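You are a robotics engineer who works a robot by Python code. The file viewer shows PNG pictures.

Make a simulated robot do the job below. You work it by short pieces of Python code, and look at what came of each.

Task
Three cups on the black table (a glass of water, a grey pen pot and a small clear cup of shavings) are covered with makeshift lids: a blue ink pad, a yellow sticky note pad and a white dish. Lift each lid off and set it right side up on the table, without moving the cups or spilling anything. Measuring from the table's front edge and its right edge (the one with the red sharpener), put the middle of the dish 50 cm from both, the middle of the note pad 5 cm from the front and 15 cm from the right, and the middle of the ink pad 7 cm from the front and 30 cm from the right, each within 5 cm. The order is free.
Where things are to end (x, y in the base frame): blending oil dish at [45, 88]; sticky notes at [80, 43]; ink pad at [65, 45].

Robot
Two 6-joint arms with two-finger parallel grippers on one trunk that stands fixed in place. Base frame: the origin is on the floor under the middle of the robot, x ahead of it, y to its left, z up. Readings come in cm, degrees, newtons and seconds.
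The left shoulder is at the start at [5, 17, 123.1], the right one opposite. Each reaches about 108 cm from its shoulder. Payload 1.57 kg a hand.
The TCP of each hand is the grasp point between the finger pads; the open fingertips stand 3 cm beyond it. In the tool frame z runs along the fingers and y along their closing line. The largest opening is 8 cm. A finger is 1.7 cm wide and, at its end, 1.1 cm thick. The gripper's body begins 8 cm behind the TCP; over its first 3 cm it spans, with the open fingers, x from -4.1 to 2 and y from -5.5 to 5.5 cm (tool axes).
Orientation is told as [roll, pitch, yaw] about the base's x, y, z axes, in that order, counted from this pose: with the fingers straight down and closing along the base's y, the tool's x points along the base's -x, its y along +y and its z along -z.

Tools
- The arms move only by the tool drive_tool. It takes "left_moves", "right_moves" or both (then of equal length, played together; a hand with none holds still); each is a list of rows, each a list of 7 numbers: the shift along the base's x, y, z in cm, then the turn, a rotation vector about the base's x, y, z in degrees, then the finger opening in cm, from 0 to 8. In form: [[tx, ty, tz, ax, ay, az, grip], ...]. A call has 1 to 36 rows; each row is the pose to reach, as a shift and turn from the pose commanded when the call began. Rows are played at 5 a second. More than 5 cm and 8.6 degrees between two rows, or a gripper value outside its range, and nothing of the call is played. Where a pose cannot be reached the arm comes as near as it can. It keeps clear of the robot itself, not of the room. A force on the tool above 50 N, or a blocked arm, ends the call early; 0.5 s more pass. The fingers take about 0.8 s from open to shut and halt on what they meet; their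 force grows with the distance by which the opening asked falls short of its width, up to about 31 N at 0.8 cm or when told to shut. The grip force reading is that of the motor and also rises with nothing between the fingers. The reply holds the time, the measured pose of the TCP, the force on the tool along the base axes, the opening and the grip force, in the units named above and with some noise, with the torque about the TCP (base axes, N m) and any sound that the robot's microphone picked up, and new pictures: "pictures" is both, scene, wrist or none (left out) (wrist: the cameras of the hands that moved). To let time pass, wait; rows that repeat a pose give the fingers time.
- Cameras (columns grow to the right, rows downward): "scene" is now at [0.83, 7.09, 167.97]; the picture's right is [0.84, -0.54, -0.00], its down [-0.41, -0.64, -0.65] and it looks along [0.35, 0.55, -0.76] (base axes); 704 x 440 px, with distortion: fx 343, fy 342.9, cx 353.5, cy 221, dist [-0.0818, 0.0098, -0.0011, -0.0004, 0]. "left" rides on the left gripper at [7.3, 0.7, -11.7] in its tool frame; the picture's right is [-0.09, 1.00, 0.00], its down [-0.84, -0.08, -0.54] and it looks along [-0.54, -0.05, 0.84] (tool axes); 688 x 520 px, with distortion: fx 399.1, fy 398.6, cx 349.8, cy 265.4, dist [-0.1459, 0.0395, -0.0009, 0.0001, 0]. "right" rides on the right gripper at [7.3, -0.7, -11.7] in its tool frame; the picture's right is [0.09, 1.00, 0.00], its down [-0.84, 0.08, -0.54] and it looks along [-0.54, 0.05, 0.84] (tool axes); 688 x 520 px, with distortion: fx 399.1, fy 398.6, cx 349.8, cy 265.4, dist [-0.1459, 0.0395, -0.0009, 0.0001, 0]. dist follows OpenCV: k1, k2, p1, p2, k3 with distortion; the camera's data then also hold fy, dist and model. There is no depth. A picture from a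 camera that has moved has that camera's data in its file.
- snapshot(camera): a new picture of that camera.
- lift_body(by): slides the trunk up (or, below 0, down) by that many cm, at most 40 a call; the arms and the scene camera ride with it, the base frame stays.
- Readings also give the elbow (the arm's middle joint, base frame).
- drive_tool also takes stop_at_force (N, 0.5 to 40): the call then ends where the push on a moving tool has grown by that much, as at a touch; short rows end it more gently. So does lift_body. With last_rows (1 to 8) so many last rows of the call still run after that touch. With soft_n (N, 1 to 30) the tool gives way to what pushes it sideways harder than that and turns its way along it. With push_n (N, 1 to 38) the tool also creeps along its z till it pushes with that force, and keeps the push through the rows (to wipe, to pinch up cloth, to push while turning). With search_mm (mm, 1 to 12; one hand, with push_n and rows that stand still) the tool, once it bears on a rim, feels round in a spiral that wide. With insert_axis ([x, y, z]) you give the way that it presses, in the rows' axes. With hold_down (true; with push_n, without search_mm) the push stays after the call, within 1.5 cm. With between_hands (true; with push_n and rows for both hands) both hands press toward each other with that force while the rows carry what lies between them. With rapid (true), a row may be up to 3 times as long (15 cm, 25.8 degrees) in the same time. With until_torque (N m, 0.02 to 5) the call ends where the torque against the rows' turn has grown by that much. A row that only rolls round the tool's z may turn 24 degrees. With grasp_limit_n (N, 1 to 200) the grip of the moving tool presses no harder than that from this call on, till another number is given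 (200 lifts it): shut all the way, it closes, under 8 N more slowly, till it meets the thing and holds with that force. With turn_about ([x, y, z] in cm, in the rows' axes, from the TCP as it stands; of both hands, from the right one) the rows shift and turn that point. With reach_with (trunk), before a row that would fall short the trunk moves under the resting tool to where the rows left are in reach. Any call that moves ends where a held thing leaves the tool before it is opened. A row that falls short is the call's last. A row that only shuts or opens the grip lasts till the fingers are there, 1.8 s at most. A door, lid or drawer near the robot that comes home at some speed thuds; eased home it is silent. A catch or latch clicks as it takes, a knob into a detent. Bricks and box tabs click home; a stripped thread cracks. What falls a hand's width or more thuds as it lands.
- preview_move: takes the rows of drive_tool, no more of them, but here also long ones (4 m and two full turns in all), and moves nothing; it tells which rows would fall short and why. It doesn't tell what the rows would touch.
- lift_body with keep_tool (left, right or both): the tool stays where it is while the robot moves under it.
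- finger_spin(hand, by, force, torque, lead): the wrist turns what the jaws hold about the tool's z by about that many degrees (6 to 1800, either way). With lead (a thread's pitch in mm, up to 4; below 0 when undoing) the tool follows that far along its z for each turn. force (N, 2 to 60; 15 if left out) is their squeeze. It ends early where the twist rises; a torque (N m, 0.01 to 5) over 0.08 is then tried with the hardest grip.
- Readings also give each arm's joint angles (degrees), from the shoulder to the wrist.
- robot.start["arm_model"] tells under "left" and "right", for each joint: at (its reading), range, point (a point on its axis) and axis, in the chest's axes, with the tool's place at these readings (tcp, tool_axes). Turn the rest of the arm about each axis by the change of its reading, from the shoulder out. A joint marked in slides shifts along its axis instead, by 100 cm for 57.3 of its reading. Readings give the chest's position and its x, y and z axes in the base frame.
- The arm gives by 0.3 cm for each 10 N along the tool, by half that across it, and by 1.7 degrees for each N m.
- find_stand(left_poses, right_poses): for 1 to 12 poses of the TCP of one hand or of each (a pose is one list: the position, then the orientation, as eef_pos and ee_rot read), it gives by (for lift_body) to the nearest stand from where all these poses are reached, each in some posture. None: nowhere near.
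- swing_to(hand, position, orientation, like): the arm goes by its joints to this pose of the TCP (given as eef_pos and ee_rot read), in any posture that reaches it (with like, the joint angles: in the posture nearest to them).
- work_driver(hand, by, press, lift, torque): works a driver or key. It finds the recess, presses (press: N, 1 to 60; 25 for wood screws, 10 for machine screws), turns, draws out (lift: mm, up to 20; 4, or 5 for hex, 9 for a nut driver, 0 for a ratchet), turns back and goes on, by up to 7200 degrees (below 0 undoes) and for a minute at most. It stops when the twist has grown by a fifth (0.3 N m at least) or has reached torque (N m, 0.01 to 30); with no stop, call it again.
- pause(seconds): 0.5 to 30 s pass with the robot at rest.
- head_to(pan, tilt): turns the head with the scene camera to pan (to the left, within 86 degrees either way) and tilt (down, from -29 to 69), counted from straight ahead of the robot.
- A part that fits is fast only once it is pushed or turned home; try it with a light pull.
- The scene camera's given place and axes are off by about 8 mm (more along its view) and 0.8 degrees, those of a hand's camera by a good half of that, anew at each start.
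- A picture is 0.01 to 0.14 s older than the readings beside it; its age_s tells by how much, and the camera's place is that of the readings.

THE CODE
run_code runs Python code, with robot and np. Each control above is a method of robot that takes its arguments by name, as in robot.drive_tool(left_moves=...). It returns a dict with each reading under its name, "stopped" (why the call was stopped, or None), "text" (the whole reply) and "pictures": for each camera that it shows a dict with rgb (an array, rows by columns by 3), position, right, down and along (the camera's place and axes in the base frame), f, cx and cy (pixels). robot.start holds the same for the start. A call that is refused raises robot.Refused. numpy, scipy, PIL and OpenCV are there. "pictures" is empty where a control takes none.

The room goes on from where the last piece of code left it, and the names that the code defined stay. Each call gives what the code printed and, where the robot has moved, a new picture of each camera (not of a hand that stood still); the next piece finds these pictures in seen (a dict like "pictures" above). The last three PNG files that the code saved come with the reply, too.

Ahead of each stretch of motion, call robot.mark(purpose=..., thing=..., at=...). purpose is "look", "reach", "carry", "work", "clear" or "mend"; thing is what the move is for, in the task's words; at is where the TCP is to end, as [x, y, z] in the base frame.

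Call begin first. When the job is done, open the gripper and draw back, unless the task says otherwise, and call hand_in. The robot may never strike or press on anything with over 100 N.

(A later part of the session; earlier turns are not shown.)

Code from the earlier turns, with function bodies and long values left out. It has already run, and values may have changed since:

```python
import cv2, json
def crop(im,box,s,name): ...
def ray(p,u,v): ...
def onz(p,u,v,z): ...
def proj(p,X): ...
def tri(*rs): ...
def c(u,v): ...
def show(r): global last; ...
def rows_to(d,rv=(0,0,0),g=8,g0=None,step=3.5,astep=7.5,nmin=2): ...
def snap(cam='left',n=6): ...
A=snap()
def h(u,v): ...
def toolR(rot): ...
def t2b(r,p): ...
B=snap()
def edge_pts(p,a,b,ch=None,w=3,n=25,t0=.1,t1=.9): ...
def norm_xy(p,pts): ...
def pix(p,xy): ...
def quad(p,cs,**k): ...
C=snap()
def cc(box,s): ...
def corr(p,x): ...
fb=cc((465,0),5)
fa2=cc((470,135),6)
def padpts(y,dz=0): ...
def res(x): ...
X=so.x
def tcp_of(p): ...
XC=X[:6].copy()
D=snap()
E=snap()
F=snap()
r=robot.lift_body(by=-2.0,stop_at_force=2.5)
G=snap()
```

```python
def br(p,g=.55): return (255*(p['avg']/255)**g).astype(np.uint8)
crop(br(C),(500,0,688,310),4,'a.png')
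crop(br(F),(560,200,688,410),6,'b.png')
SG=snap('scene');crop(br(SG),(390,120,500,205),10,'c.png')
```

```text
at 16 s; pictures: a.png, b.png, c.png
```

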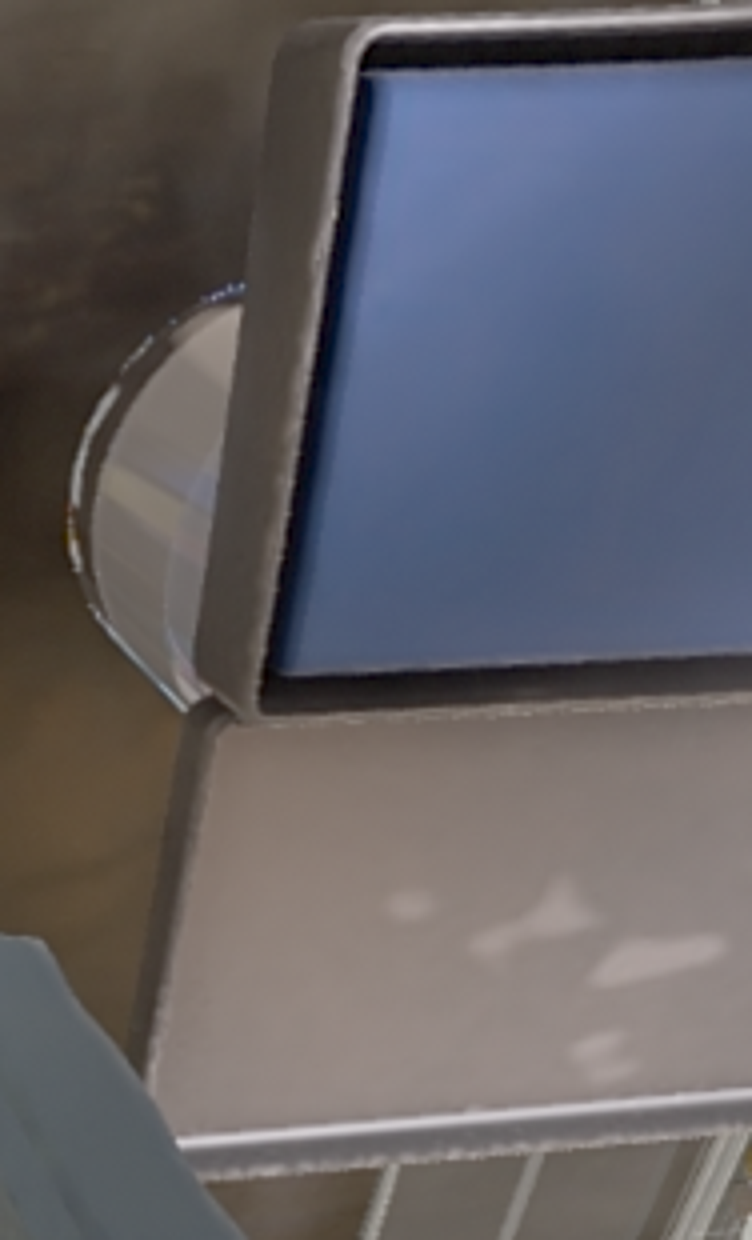

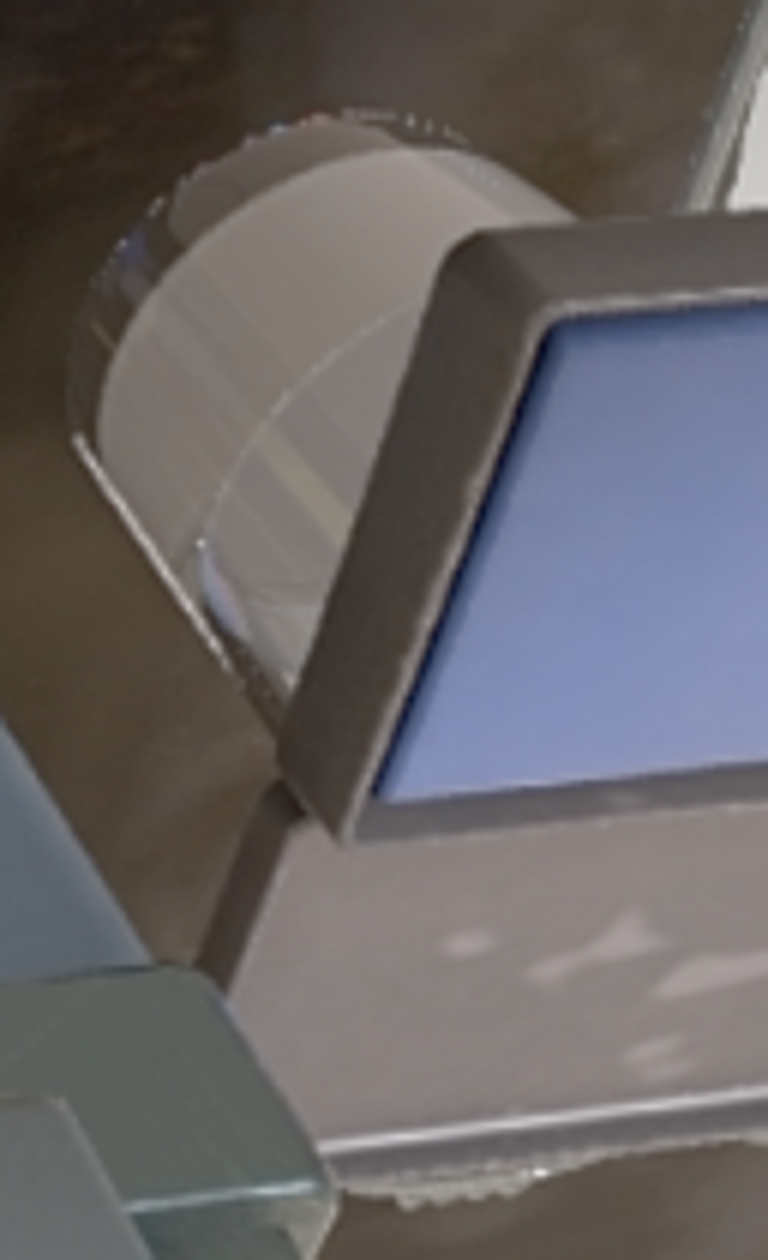

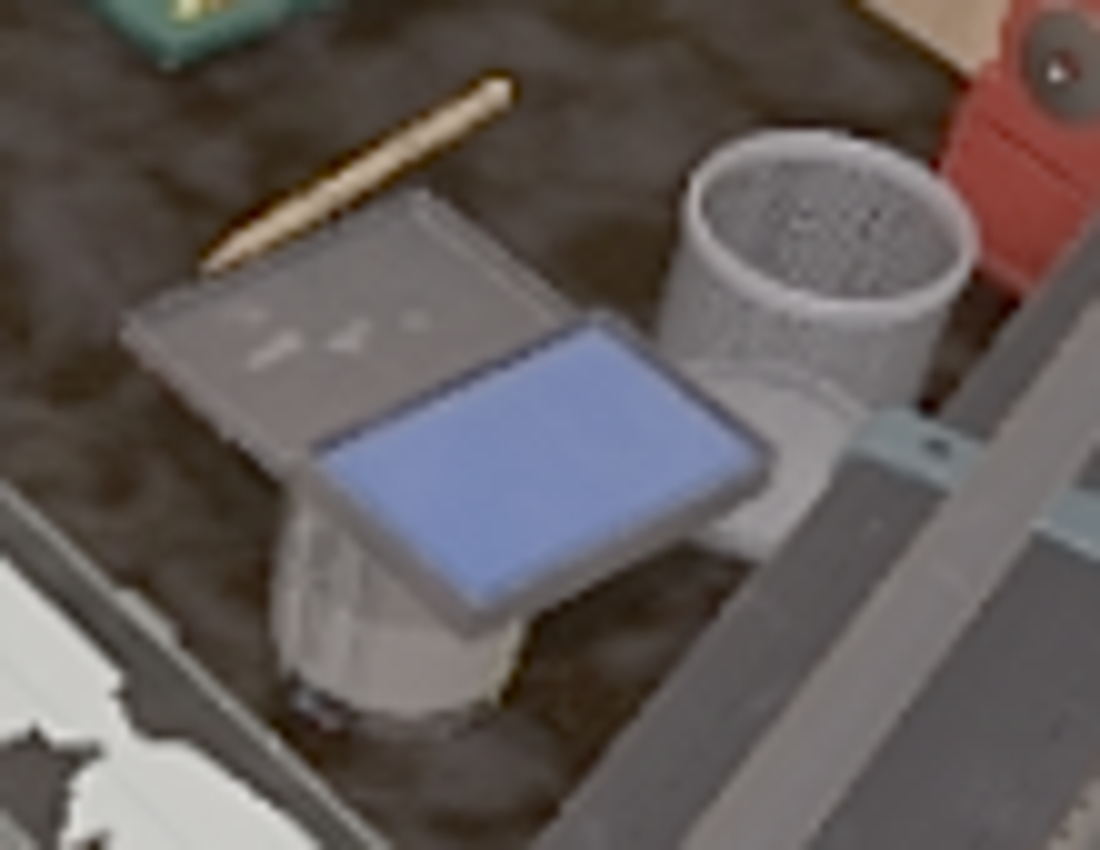

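```python
cA,cB,cC_,cF=[corr(p,XC) for p in(A,B,C,F)]
fc=cc((500,0),4);ff=cc((560,200),6)
def T(name,**k):
    m={'A':(cA,fa2),'B':(cB,fb),'C':(cC_,fc),'F':(cF,ff)}
    P,e=tri(*[ray(m[n][0],*m[n][1](*uv)) for n,uv in k.items()]);print(name,P,np.round(e,2))
T('tray top front right',A=(212,150),B=(155,55),C=(360,32),F=(543,312))
T('tray top back right',B=(125,605),C=(250,715),F=(345,840))
T('tray top front left',A=(1017,102),B=(964,28))
T('tray top back left',A=(888,586),B=(842,578))
T('tray bottom front right',A=(175,108),C=(285,30),F=(455,243))
T('tray bottom back right',C=(198,678),F=(278,762))
T('lid top far left',A=(745,962),B=(708,1012))
T('lid floor far left',A=(718,932),B=(677,985))
T('lid top near right',B=(108,628),C=(222,728),F=(297,824))
T('lid bot near right',B=(88,618),C=(192,708),F=(275,785))
T('spot',B=(305,795),C=(410,905),F=(468,943))
T('spot2',A=(478,778),B=(445,805),C=(565,910),F=(635,935))
```

```text
tray top front right [63.39 47.85 85.77] [0.11 0.   0.03 0.12]
tray top back right [63.26 54.73 85.69] [0.03 0.07 0.1 ]
tray top front left [52.85 47.79 85.72] [0.06 0.06]
tray top back left [52.75 54.71 85.75] [0.07 0.07]
tray bottom front right [63.44 47.81 84.42] [0.06 0.03 0.07]
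tray bottom back right [63.21 54.84 84.24] [0.06 0.06]
lid top far left [52.71 61.82 85.08] [0.05 0.05]
lid floor far left [53.04 61.52 84.64] [0.03 0.03]
lid top near right [63.2  55.23 84.9 ] [0.05 0.02 0.06]
lid bot near right [63.28 55.18 84.32] [0.1  0.05 0.15]
spot [59.83 58.02 84.55] [0.03 0.06 0.08]
spot2 [57.62 58.19 84.65] [0.14 0.06 0.04 0.19]
at 16 s; pictures: none, as the robot has not moved
```

```python
robot.mark(purpose='clear',thing='yellow sticky note pad',at=[80,43.4,90.7])
r=robot.drive_tool(left_moves=[[0,0,0,0,0,0,8]]);show(r)
r=robot.lift_body(by=12.4);show(r)
H=snap();p=tcp_of(H)[0];print(p)
crop(H['rgb'],(0,0,688,520),1.5,'b.png')
assert r['left_width']>7.9 and p[2]>90
robot.mark(purpose='reach',thing='blue ink pad',at=[58.05,51.3,88.1])
r=robot.drive_tool(left_moves=rows_to([58.05-p[0],51.35-p[1],0],[0,0,-89.7],astep=8.4));show(r)
I=snap();crop(br(I),(0,0,688,520),2,'a.png');print(tcp_of(I))
```

```text
{'stopped': None, 't': 16.8, 'left_eef_pos': [79.96, 43.45, 78.16], 'left_ee_rot': [0.1, 0.0, 90.2], 'left_wrist_force': [0.1, 0.6, 0.1], 'left_torque': [-0.03, 0.04, -0.03], 'left_width': 8.01, 'left_finger_force': 0.0, 'left_joint angles': [19.4, 0.0, 10.3, 12.3, 0.0, -90.0, 70.7], 'chest position': [0.23, -0.04, 100.34]}
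{'stopped': None, 't': 18.6, 'left_eef_pos': [79.86, 43.46, 90.76], 'left_ee_rot': [0.1, 0.0, 90.2], 'left_wrist_force': [-0.1, -0.4, 0.1], 'left_torque': [-0.03, -0.02, 0.0], 'left_width': 8.01, 'left_finger_force': 0.0, 'left_joint angles': [19.4, 0.0, 10.2, 12.3, 0.0, -90.0, 70.7], 'chest position': [0.13, 0.09, 112.91]}
[79.82 43.27 90.9 ]
{'stopped': None, 't': 22.4, 'left_eef_pos': [58.2, 51.57, 90.68], 'left_ee_rot': [-0.1, 0.0, 0.4], 'left_wrist_force': [-0.6, -0.4, 0.1], 'left_torque': [-0.01, -0.01, 0.03], 'left_width': 8.01, 'left_finger_force': 0.1, 'left_joint angles': [33.0, 0.0, 5.7, 7.6, 0.1, -90.0, -32.6], 'chest position': [0.24, 0.03, 112.78]}
(array([58.04, 51.45, 90.65]), array([[-1.  , -0.01,  0.  ],
       [-0.01,  1.  , -0.  ],
       [-0.  , -0.  , -1.  ]]))
at 22 s; pictures: scene, right, left, b.png, a.png
```

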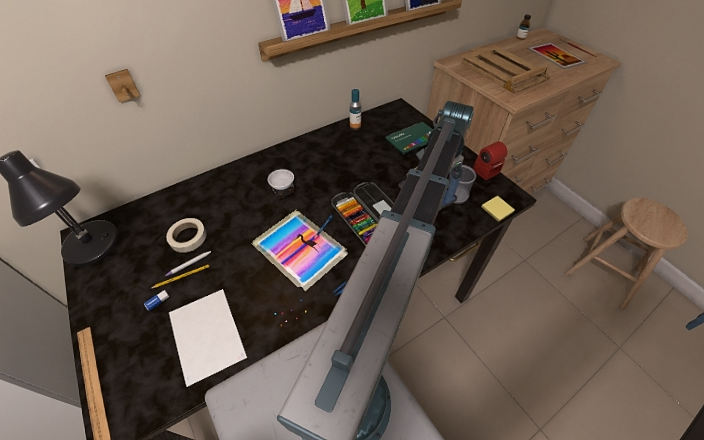

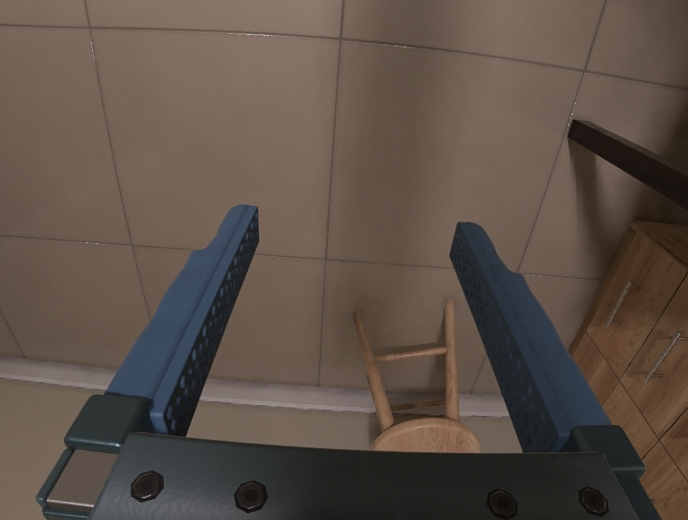

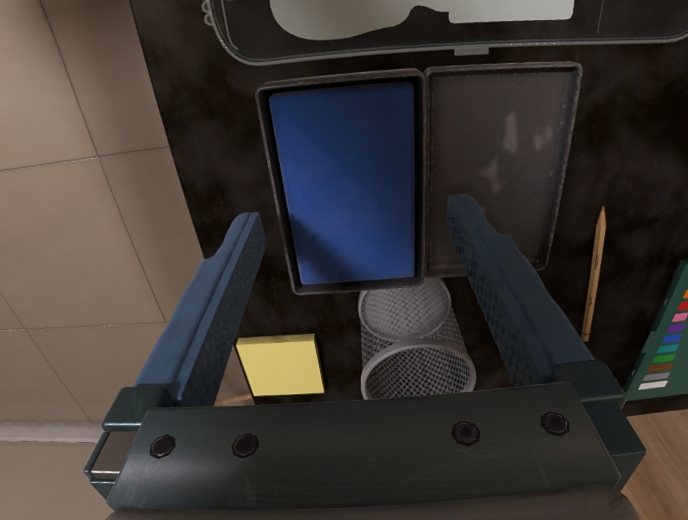

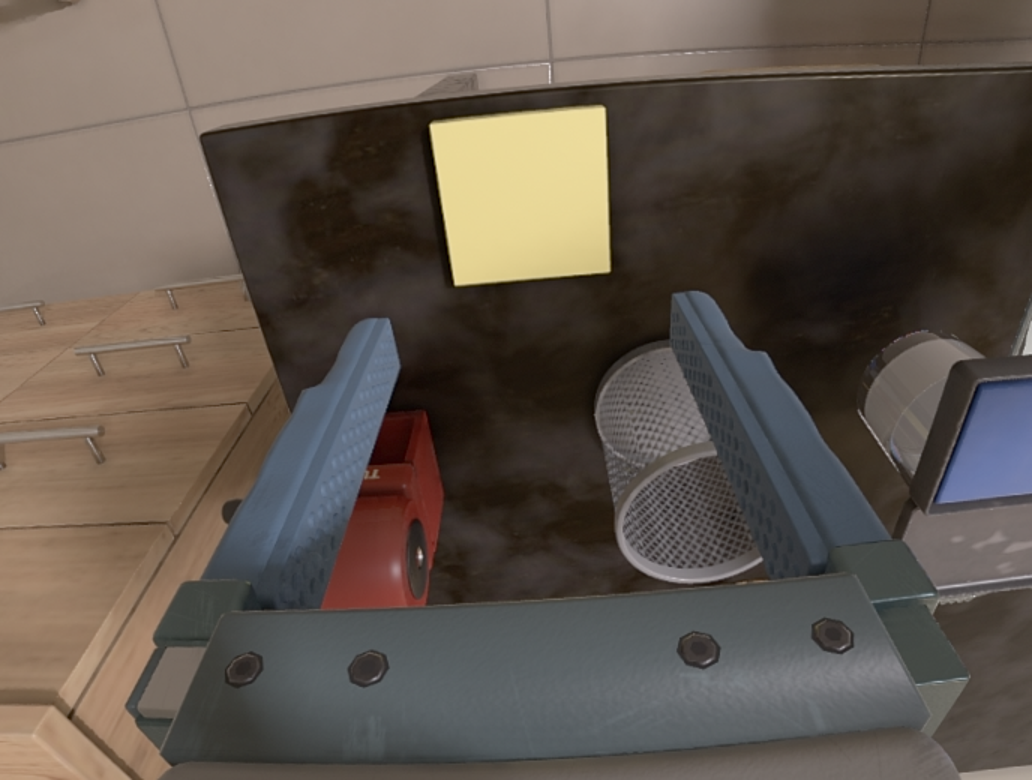

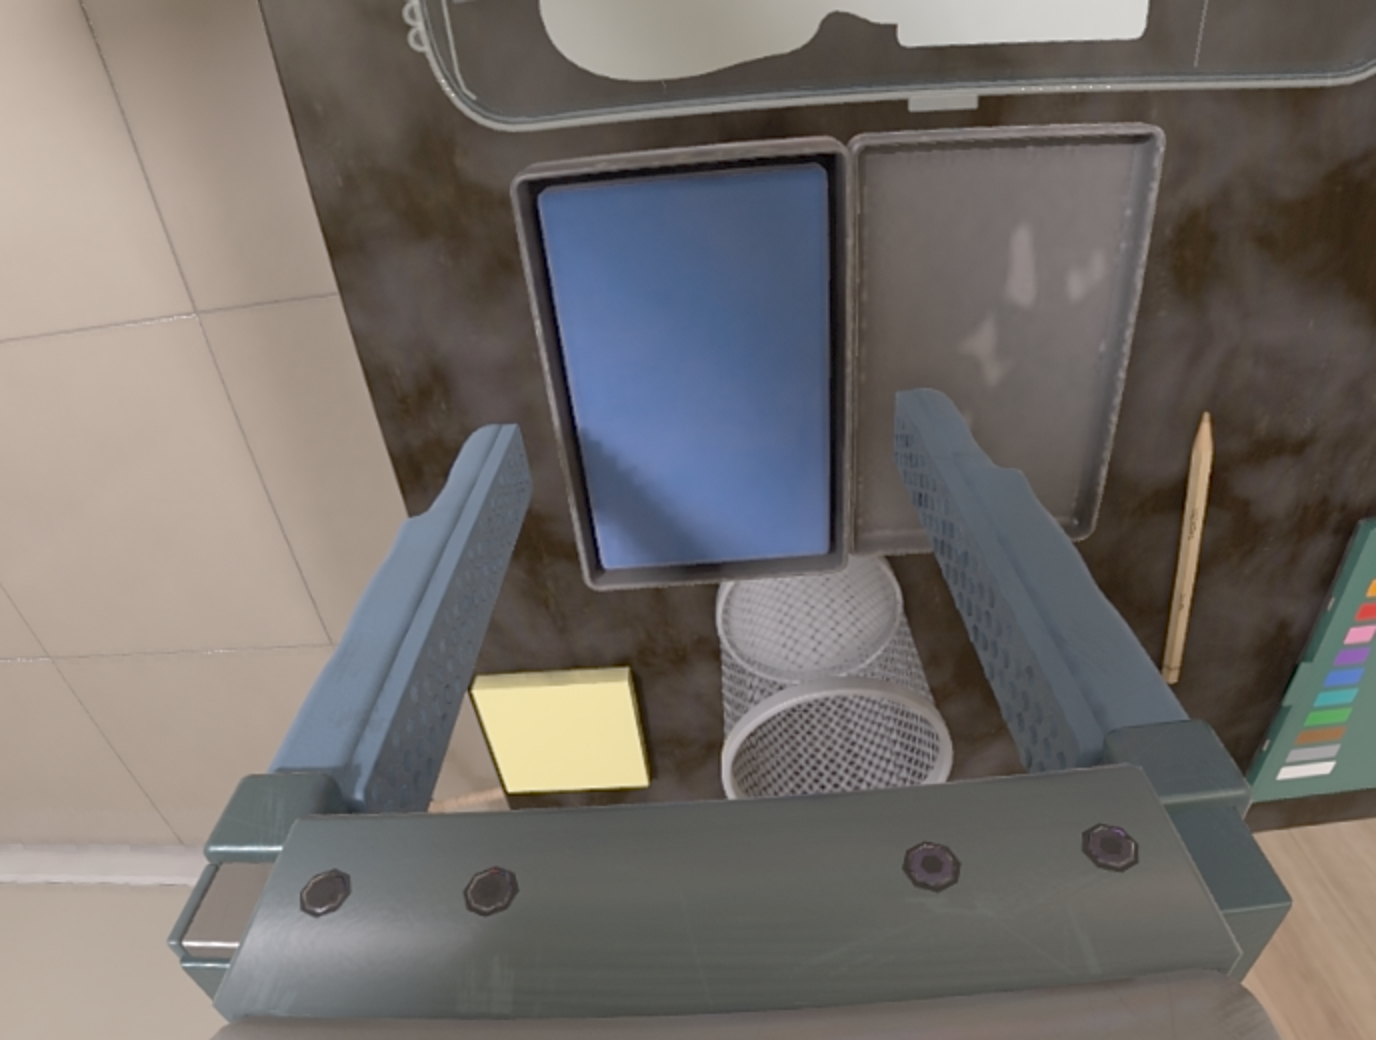

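```python
cI=corr(I,XC)
N=np.array([onz(cI,*h(*q),85.75) for q in[(510,177),(850,146),(848,571),(587,592)]]);print(N,N.mean(0))
print(np.array([onz(cI,*h(*q),84.95) for q in[(852,138),(1166,128),(1093,540),(853,555)]]))
print(tri(ray(cI,*h(1160,133)),ray(cB,*fb(708,1012)),ray(cA,*fa2(745,962))))
print(tri(ray(cI,*h(856,552)),ray(cB,*fb(108,628)),ray(cC_,*fc(222,728)),ray(cF,*ff(297,824))))
print(tri(ray(cI,*h(844,568)),ray(cB,*fb(125,605)),ray(cC_,*fc(250,715)),ray(cF,*ff(345,840))))
cH=corr(H,XC);fh=cc((0,0),1.5)
print('note',np.array([onz(cH,*fh(*q),76) for q in[(431,125),(606,108),(610,272),(454,286)]]))
print('corner',onz(cH,*fh(201,136),75))
print('glass',np.array([onz(cH,*fh(*q),75) for q in[(858,405),(865,370),(890,343),(920,331),(950,334)]]))
print('pot',np.array([onz(cH,*fh(*q),75) for q in[(595,410),(605,375),(635,348),(668,339)]]))
print('case',np.array([onz(cI,*h(*q),76) for q in[(500,130),(940,110),(410,30)]]))
crop(br(I),(380,50,480,300),4,'a.png')
```

```text
[[52.57 47.78 85.75]
 [52.53 54.76 85.75]
 [63.17 54.86 85.75]
 [63.29 47.76 85.75]] [57.89 51.29 85.75]
[[52.47 54.94 84.95]
 [52.49 61.89 84.95]
 [63.31 62.02 84.95]
 [63.22 55.12 84.95]]
(array([52.61, 61.86, 84.95]), [np.float64(0.07955204879642111), np.float64(0.05689191510885231), np.float64(0.07703577013153702)])
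(array([63.19, 55.23, 84.88]), [np.float64(0.015850639643289467), np.float64(0.05520714863212872), np.float64(0.02661670298766347), np.float64(0.05581371784328472)])
(array([63.2 , 54.77, 85.6 ]), [np.float64(0.024179536652440638), np.float64(0.057676231933988985), np.float64(0.06883701159452571), np.float64(0.0979852012239497)])
note [[83.64 38.95 76.  ]
 [76.13 38.89 76.  ]
 [76.09 46.38 76.  ]
 [83.68 46.46 76.  ]]
corner [94.53 38.23 75.  ]
glass [[61.05 56.12 75.  ]
 [61.18 53.68 75.  ]
 [60.04 52.   75.  ]
 [58.37 51.35 75.  ]
 [56.4  51.67 75.  ]]
pot [[76.9  55.06 75.  ]
 [76.3  52.77 75.  ]
 [74.66 51.21 75.  ]
 [72.89 50.8  75.  ]]
case [[52.34 45.46 76.  ]
 [52.8  59.28 76.  ]
 [49.15 43.23 76.  ]]
at 22 s; pictures: a.png
```

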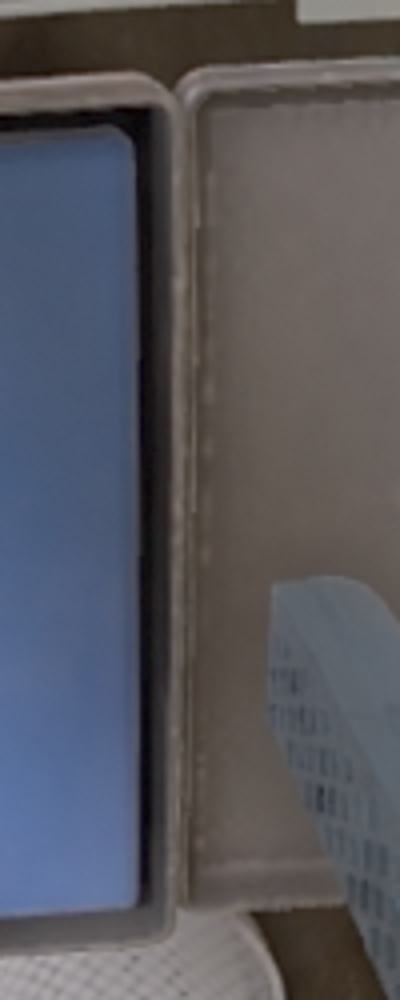

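```python
r=robot.lift_body(by=-2.62,stop_at_force=2.5);show(r)
J=snap();crop(br(J),(220,50,620,350),3,'a.png');print(tcp_of(J)[0])
if r['stopped'] is None:
    r=robot.drive_tool(left_moves=[[0,0,0,0,0,0,0]],grasp_limit_n=12);show(r)
    K=snap();crop(br(K),(220,50,620,350),3,'b.png')
```

```text
{'stopped': None, 't': 24.5, 'left_eef_pos': [58.13, 51.45, 88.0], 'left_ee_rot': [0.0, 0.0, 0.5], 'left_wrist_force': [0.2, 0.2, 0.2], 'left_torque': [0.03, 0.02, 0.01], 'left_width': 8.01, 'left_finger_force': 0.1, 'left_joint angles': [33.0, 0.0, 5.7, 7.6, 0.0, -90.0, -32.5], 'chest position': [0.14, -0.02, 110.03]}
[58.06 51.44 88.16]
{'stopped': None, 't': 25.6, 'left_eef_pos': [58.16, 51.45, 88.02], 'left_ee_rot': [0.0, 0.1, 0.5], 'left_wrist_force': [0.0, -1.6, 0.1], 'left_torque': [0.05, -0.03, -0.02], 'left_width': 7.57, 'left_finger_force': 11.0, 'left_joint angles': [33.0, 0.0, 5.7, 7.6, 0.0, -90.0, -32.5], 'chest position': [0.13, -0.03, 110.04]}
at 26 s; pictures: scene, right, left, a.png, b.png
```

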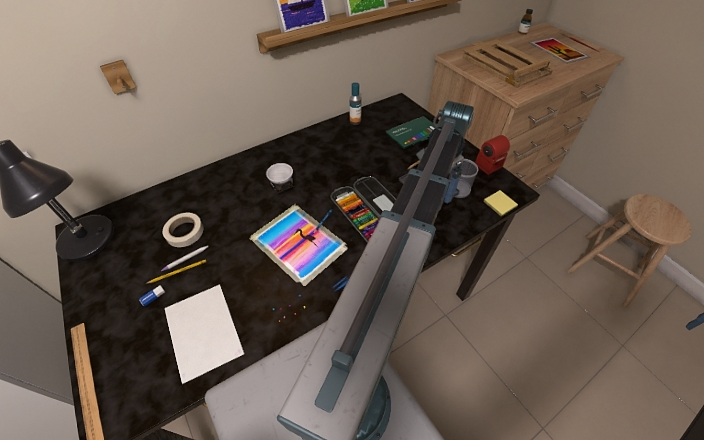

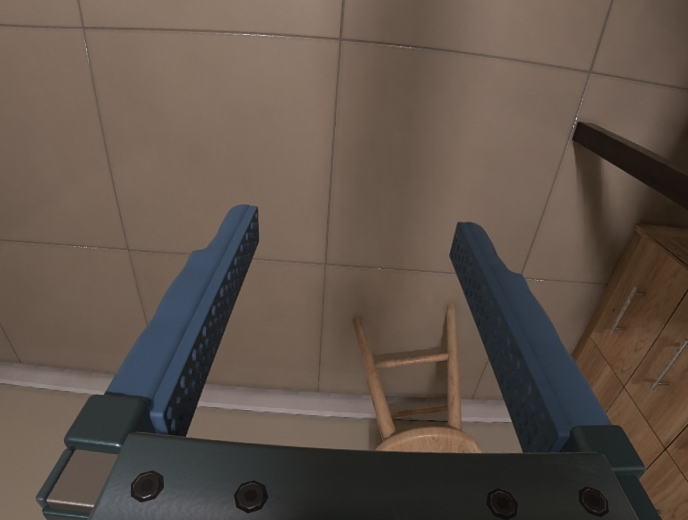

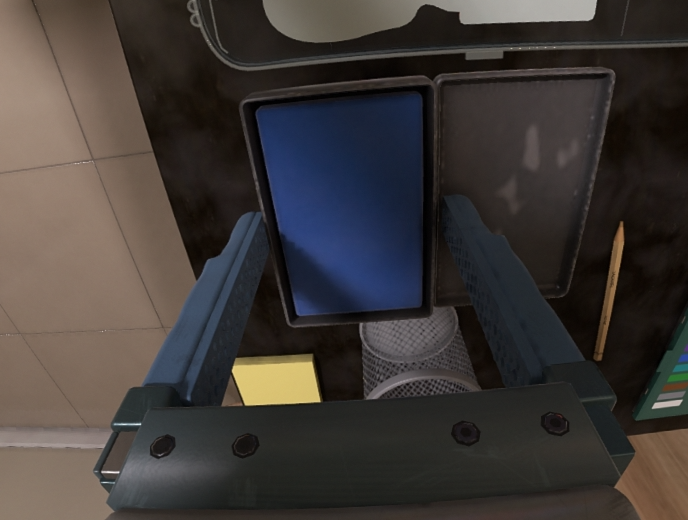

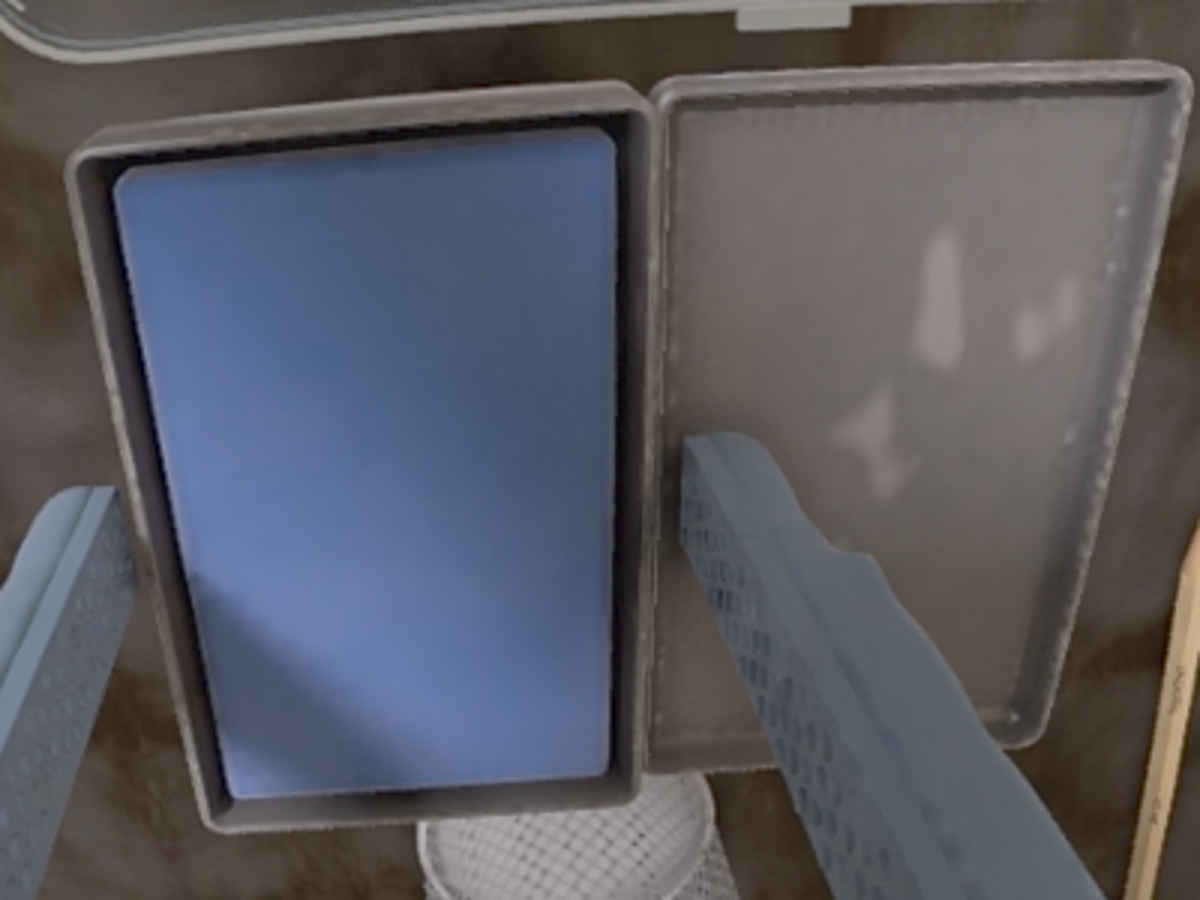

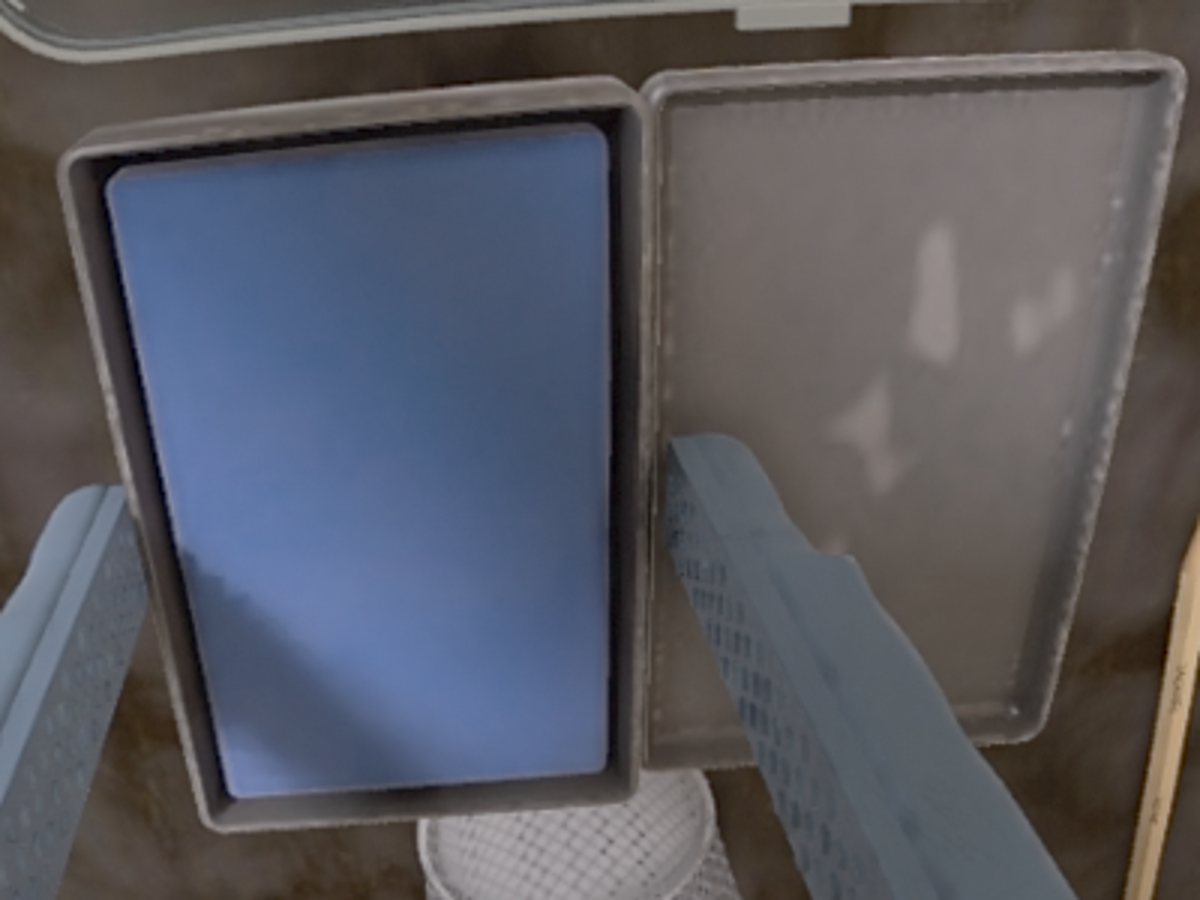

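```python
robot.mark(purpose='carry',thing='blue ink pad',at=[67.6,44.4,78.7])
r=robot.lift_body(by=1.5,stop_at_force=8);show(r)
L=snap();crop(br(L),(220,50,620,350),3,'a.png');print(tcp_of(L)[0])
def track(p,q,pts):
    a=p['rgb'].mean(2).astype(np.uint8);b=q['rgb'].mean(2).astype(np.uint8)
    p0=np.array(pts,np.float32).reshape(-1,1,2)
    p1,st,_=cv2.calcOpticalFlowPyrLK(a,b,p0,None,winSize=(15,15),maxLevel=2)
    return (p1-p0)[:,0]
ipts=[(258,108),(420,93),(420,306),(297,314),(532,165),(560,163),(513,208),(605,78),(558,286)]
print(track(K,L,ipts))
```

```text
{'stopped': None, 't': 27.0, 'left_eef_pos': [58.16, 51.4, 89.39], 'left_ee_rot': [-0.1, 0.2, 0.5], 'left_wrist_force': [-0.4, -0.6, -0.6], 'left_torque': [0.01, -0.02, 0.0], 'left_width': 7.22, 'left_finger_force': 11.6, 'left_joint angles': [32.9, 0.0, 5.7, 7.6, 0.0, -90.2, -32.4], 'chest position': [0.21, -0.05, 111.59]}
[58.2  51.32 89.68]
[[ 5.3  -1.12]
 [ 4.39 -0.8 ]
 [ 3.28 -1.52]
 [ 3.61 -1.49]
 [ 2.83 -1.31]
 [ 2.8  -1.5 ]
 [ 3.02 -1.25]
 [ 2.73 -0.49]
 [ 2.3  -1.4 ]]
at 27 s; pictures: scene, right, left, a.png
```

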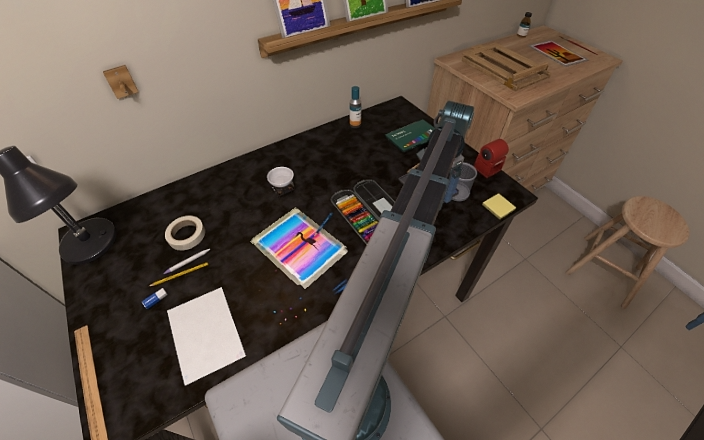

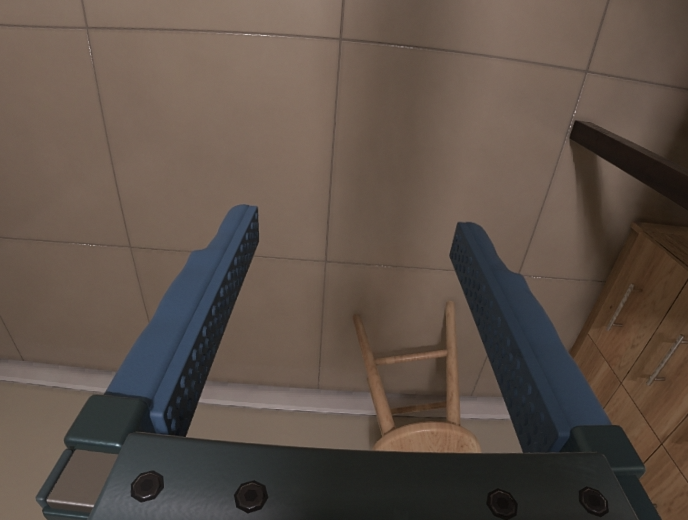

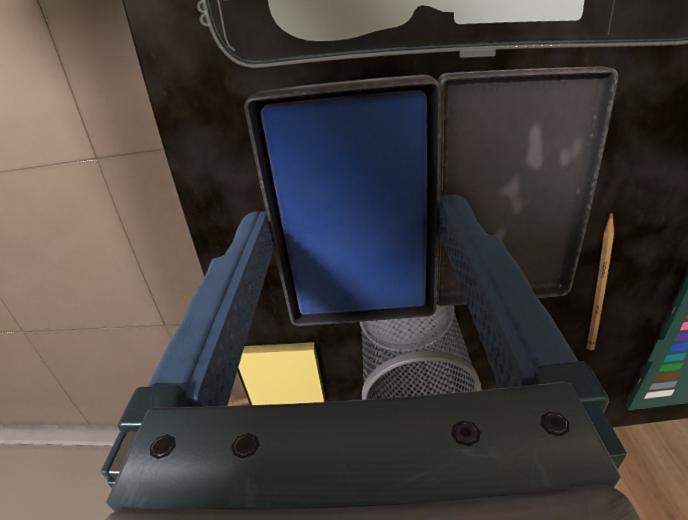

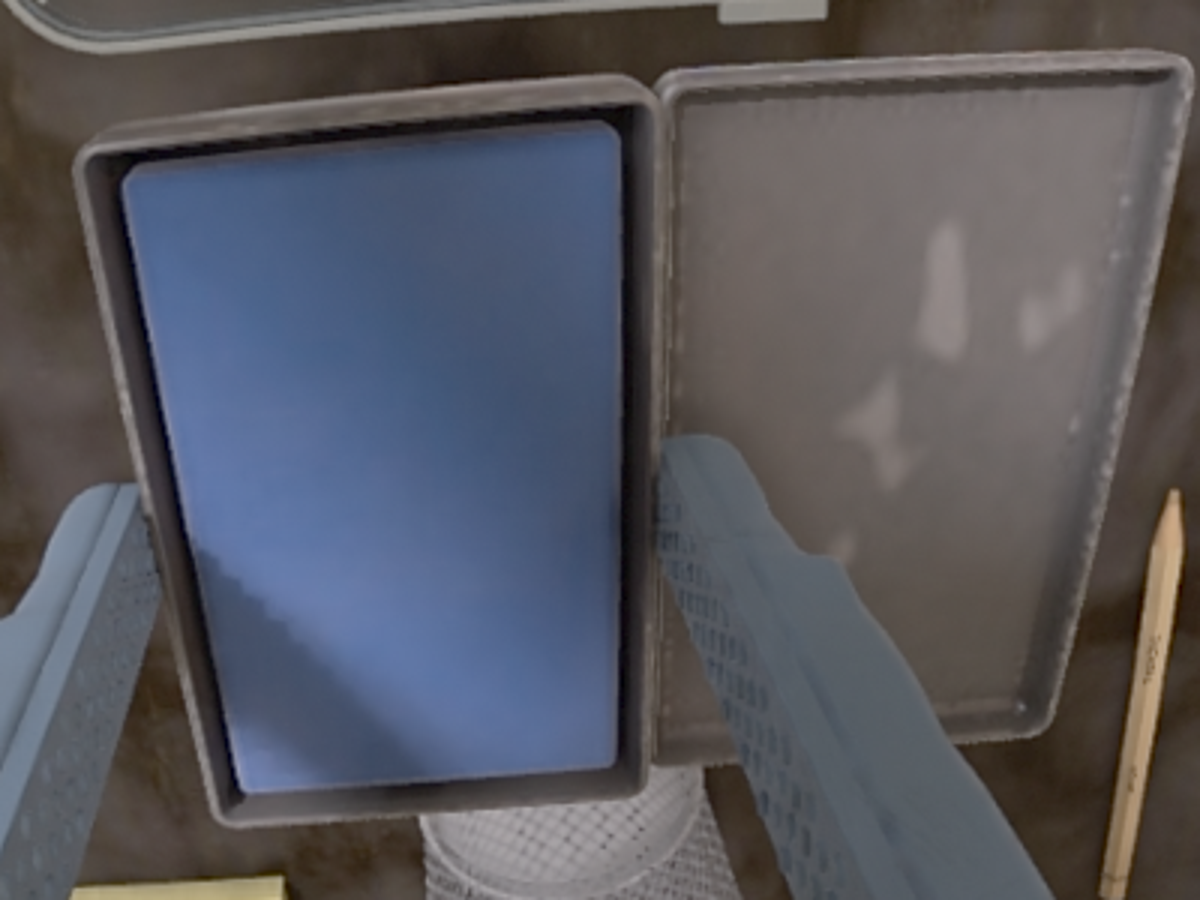

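```python
p=tcp_of(L)[0]
r=robot.drive_tool(left_moves=rows_to([67.7-p[0],44.6-p[1],0],[0,0,89.5],g=0,astep=7.5));show(r)
M=snap();crop(br(M),(0,0,688,520),2,'a.png');print(tcp_of(M)[0]);print(track(L,M,ipts))
cM=corr(M,XC);fl=cc((220,50),3);zt=tcp_of(M)[0][2]-2.45
print([onz(cM,*fl(*q),z) for q,z in[((72,150),zt),((218,830),zt),((1195,55),zt-.8),((1052,738),zt-.8)]])
```

```text
{'stopped': None, 't': 31.1, 'left_eef_pos': [67.72, 44.64, 89.52], 'left_ee_rot': [0.2, 0.1, 89.8], 'left_wrist_force': [0.5, 0.1, -1.2], 'left_torque': [-0.02, 0.02, 0.0], 'left_width': 7.22, 'left_finger_force': 11.7, 'left_joint angles': [23.9, 0.0, 7.3, 9.0, 0.0, -90.1, 65.9], 'chest position': [0.23, -0.06, 111.58]}
[67.64 44.75 89.6 ]
[[  0.86  -0.19]
 [  0.65  -0.56]
 [-60.69  93.01]
 [ -3.06 -19.47]
 [ -1.83   0.41]
 [  5.48 -65.13]
 [-22.47  50.75]
 [  1.8    0.78]
 [162.49 126.1 ]]
[array([71.14, 39.28, 87.15]), array([71.16, 50.01, 87.15]), array([56.99, 39.22, 86.35]), array([56.79, 50.2 , 86.35])]
at 31 s; pictures: scene, left, a.png
```

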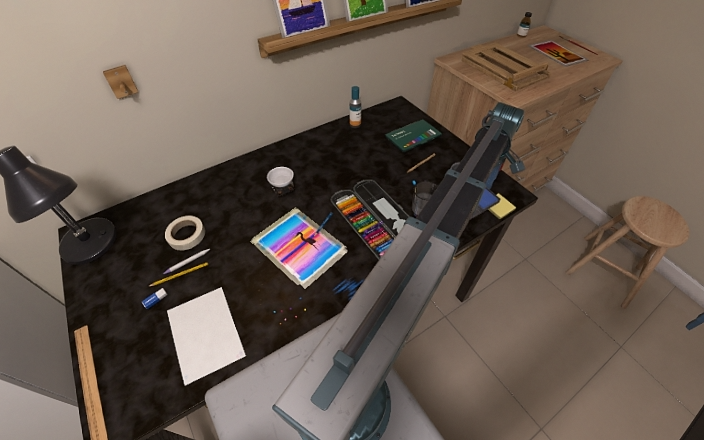

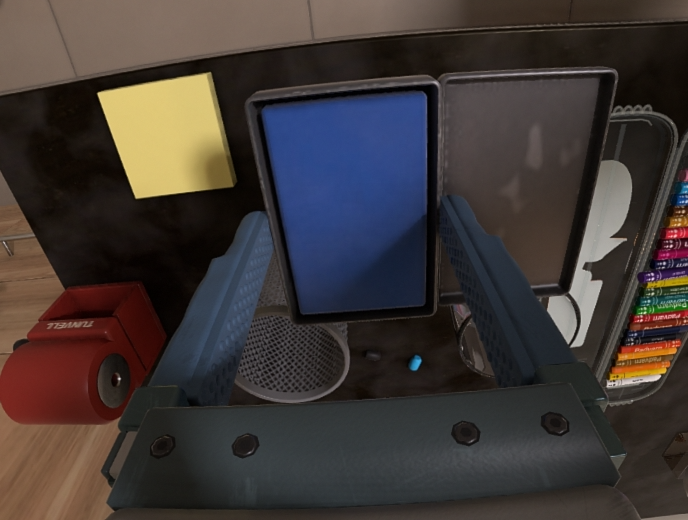

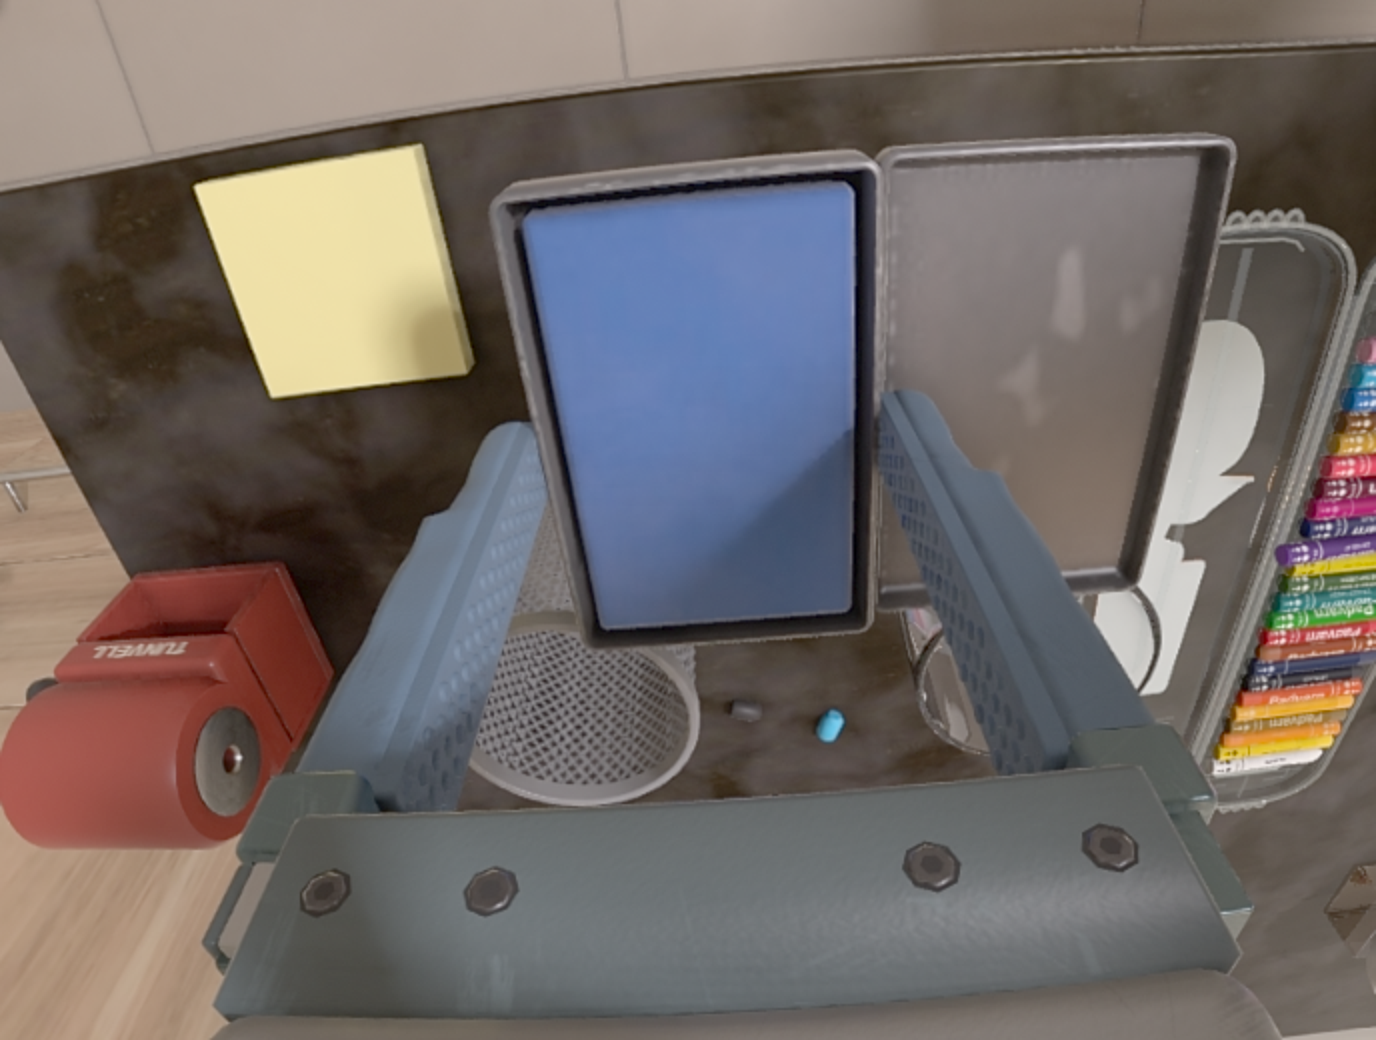

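```python
def circ(P):
    P=np.array(P)[:,:2];s=np.linalg.lstsq(np.c_[2*P,np.ones(len(P))],(P**2).sum(1),rcond=None)[0]
    R=np.sqrt(s[2]+s[:2]@s[:2]);return s[:2],round(R,2),np.linalg.norm(P-s[:2],axis=1)-R
print('glass',circ([onz(cM,*h(*q),84.3) for q in[(940,630),(920,660),(917,690),(935,728),(975,753),(1142,690),(1160,650),(1157,615),(1140,587)]]))
print('pot',circ([onz(cM,*h(*q),84.55) for q in[(515,616),(570,613),(680,670),(700,720),(670,778),(590,806),(520,797),(470,767)]]))
```

```text
glass (array([58.08, 54.71]), np.float64(3.91), array([ 0.  ,  0.06, -0.03, -0.09,  0.06,  0.03, -0.02, -0.05,  0.03]))
pot (array([72.95, 54.97]), np.float64(4.25), array([ 0.03,  0.06, -0.07, -0.04,  0.01,  0.06,  0.06, -0.13]))
at 31 s; pictures: none, as the robot has not moved
```

```python
r=robot.drive_tool(left_moves=rows_to([0,-0.5,0],g=0));show(r)
r=robot.lift_body(by=-9.8);show(r)
r=robot.lift_body(by=-1.4,stop_at_force=2.5);show(r)
N_=snap();crop(br(N_),(0,0,688,520),2,'a.png');print(tcp_of(N_)[0])
SG=snap('scene');crop(br(SG,.8),(240,120,360,190),10,'b.png')
```

```text
{'stopped': None, 't': 32.5, 'left_eef_pos': [67.66, 44.26, 89.56], 'left_ee_rot': [0.2, 0.1, 89.8], 'left_wrist_force': [0.2, 0.2, -1.0], 'left_torque': [0.02, -0.02, 0.03], 'left_width': 7.22, 'left_finger_force': 11.3, 'left_joint angles': [23.5, 0.0, 7.2, 9.0, 0.0, -90.1, 66.3], 'chest position': [0.23, -0.06, 111.58]}
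{'stopped': None, 't': 34.2, 'left_eef_pos': [67.57, 44.22, 79.66], 'left_ee_rot': [0.2, 0.1, 89.8], 'left_wrist_force': [0.0, -0.6, -0.5], 'left_torque': [-0.01, 0.0, 0.0], 'left_width': 7.22, 'left_finger_force': 11.3, 'left_joint angles': [23.5, 0.0, 7.2, 8.9, 0.0, -90.1, 66.2], 'chest position': [0.24, -0.04, 101.83]}
{'stopped': 'the force on the tool changed by as much as was asked; the commanded pose is now the measured one', 't': 35.6, 'left_eef_pos': [67.48, 44.23, 78.86], 'left_ee_rot': [0.2, 0.1, 89.8], 'left_wrist_force': [0.2, 0.1, -0.3], 'left_torque': [0.02, -0.01, 0.0], 'left_width': 7.23, 'left_finger_force': 11.5, 'left_joint angles': [23.5, 0.0, 7.2, 8.9, 0.0, -90.1, 66.3], 'chest position': [0.19, 0.01, 101.03]}
[67.43 44.17 79.  ]
at 36 s; pictures: scene, right, left, a.png, b.png
```

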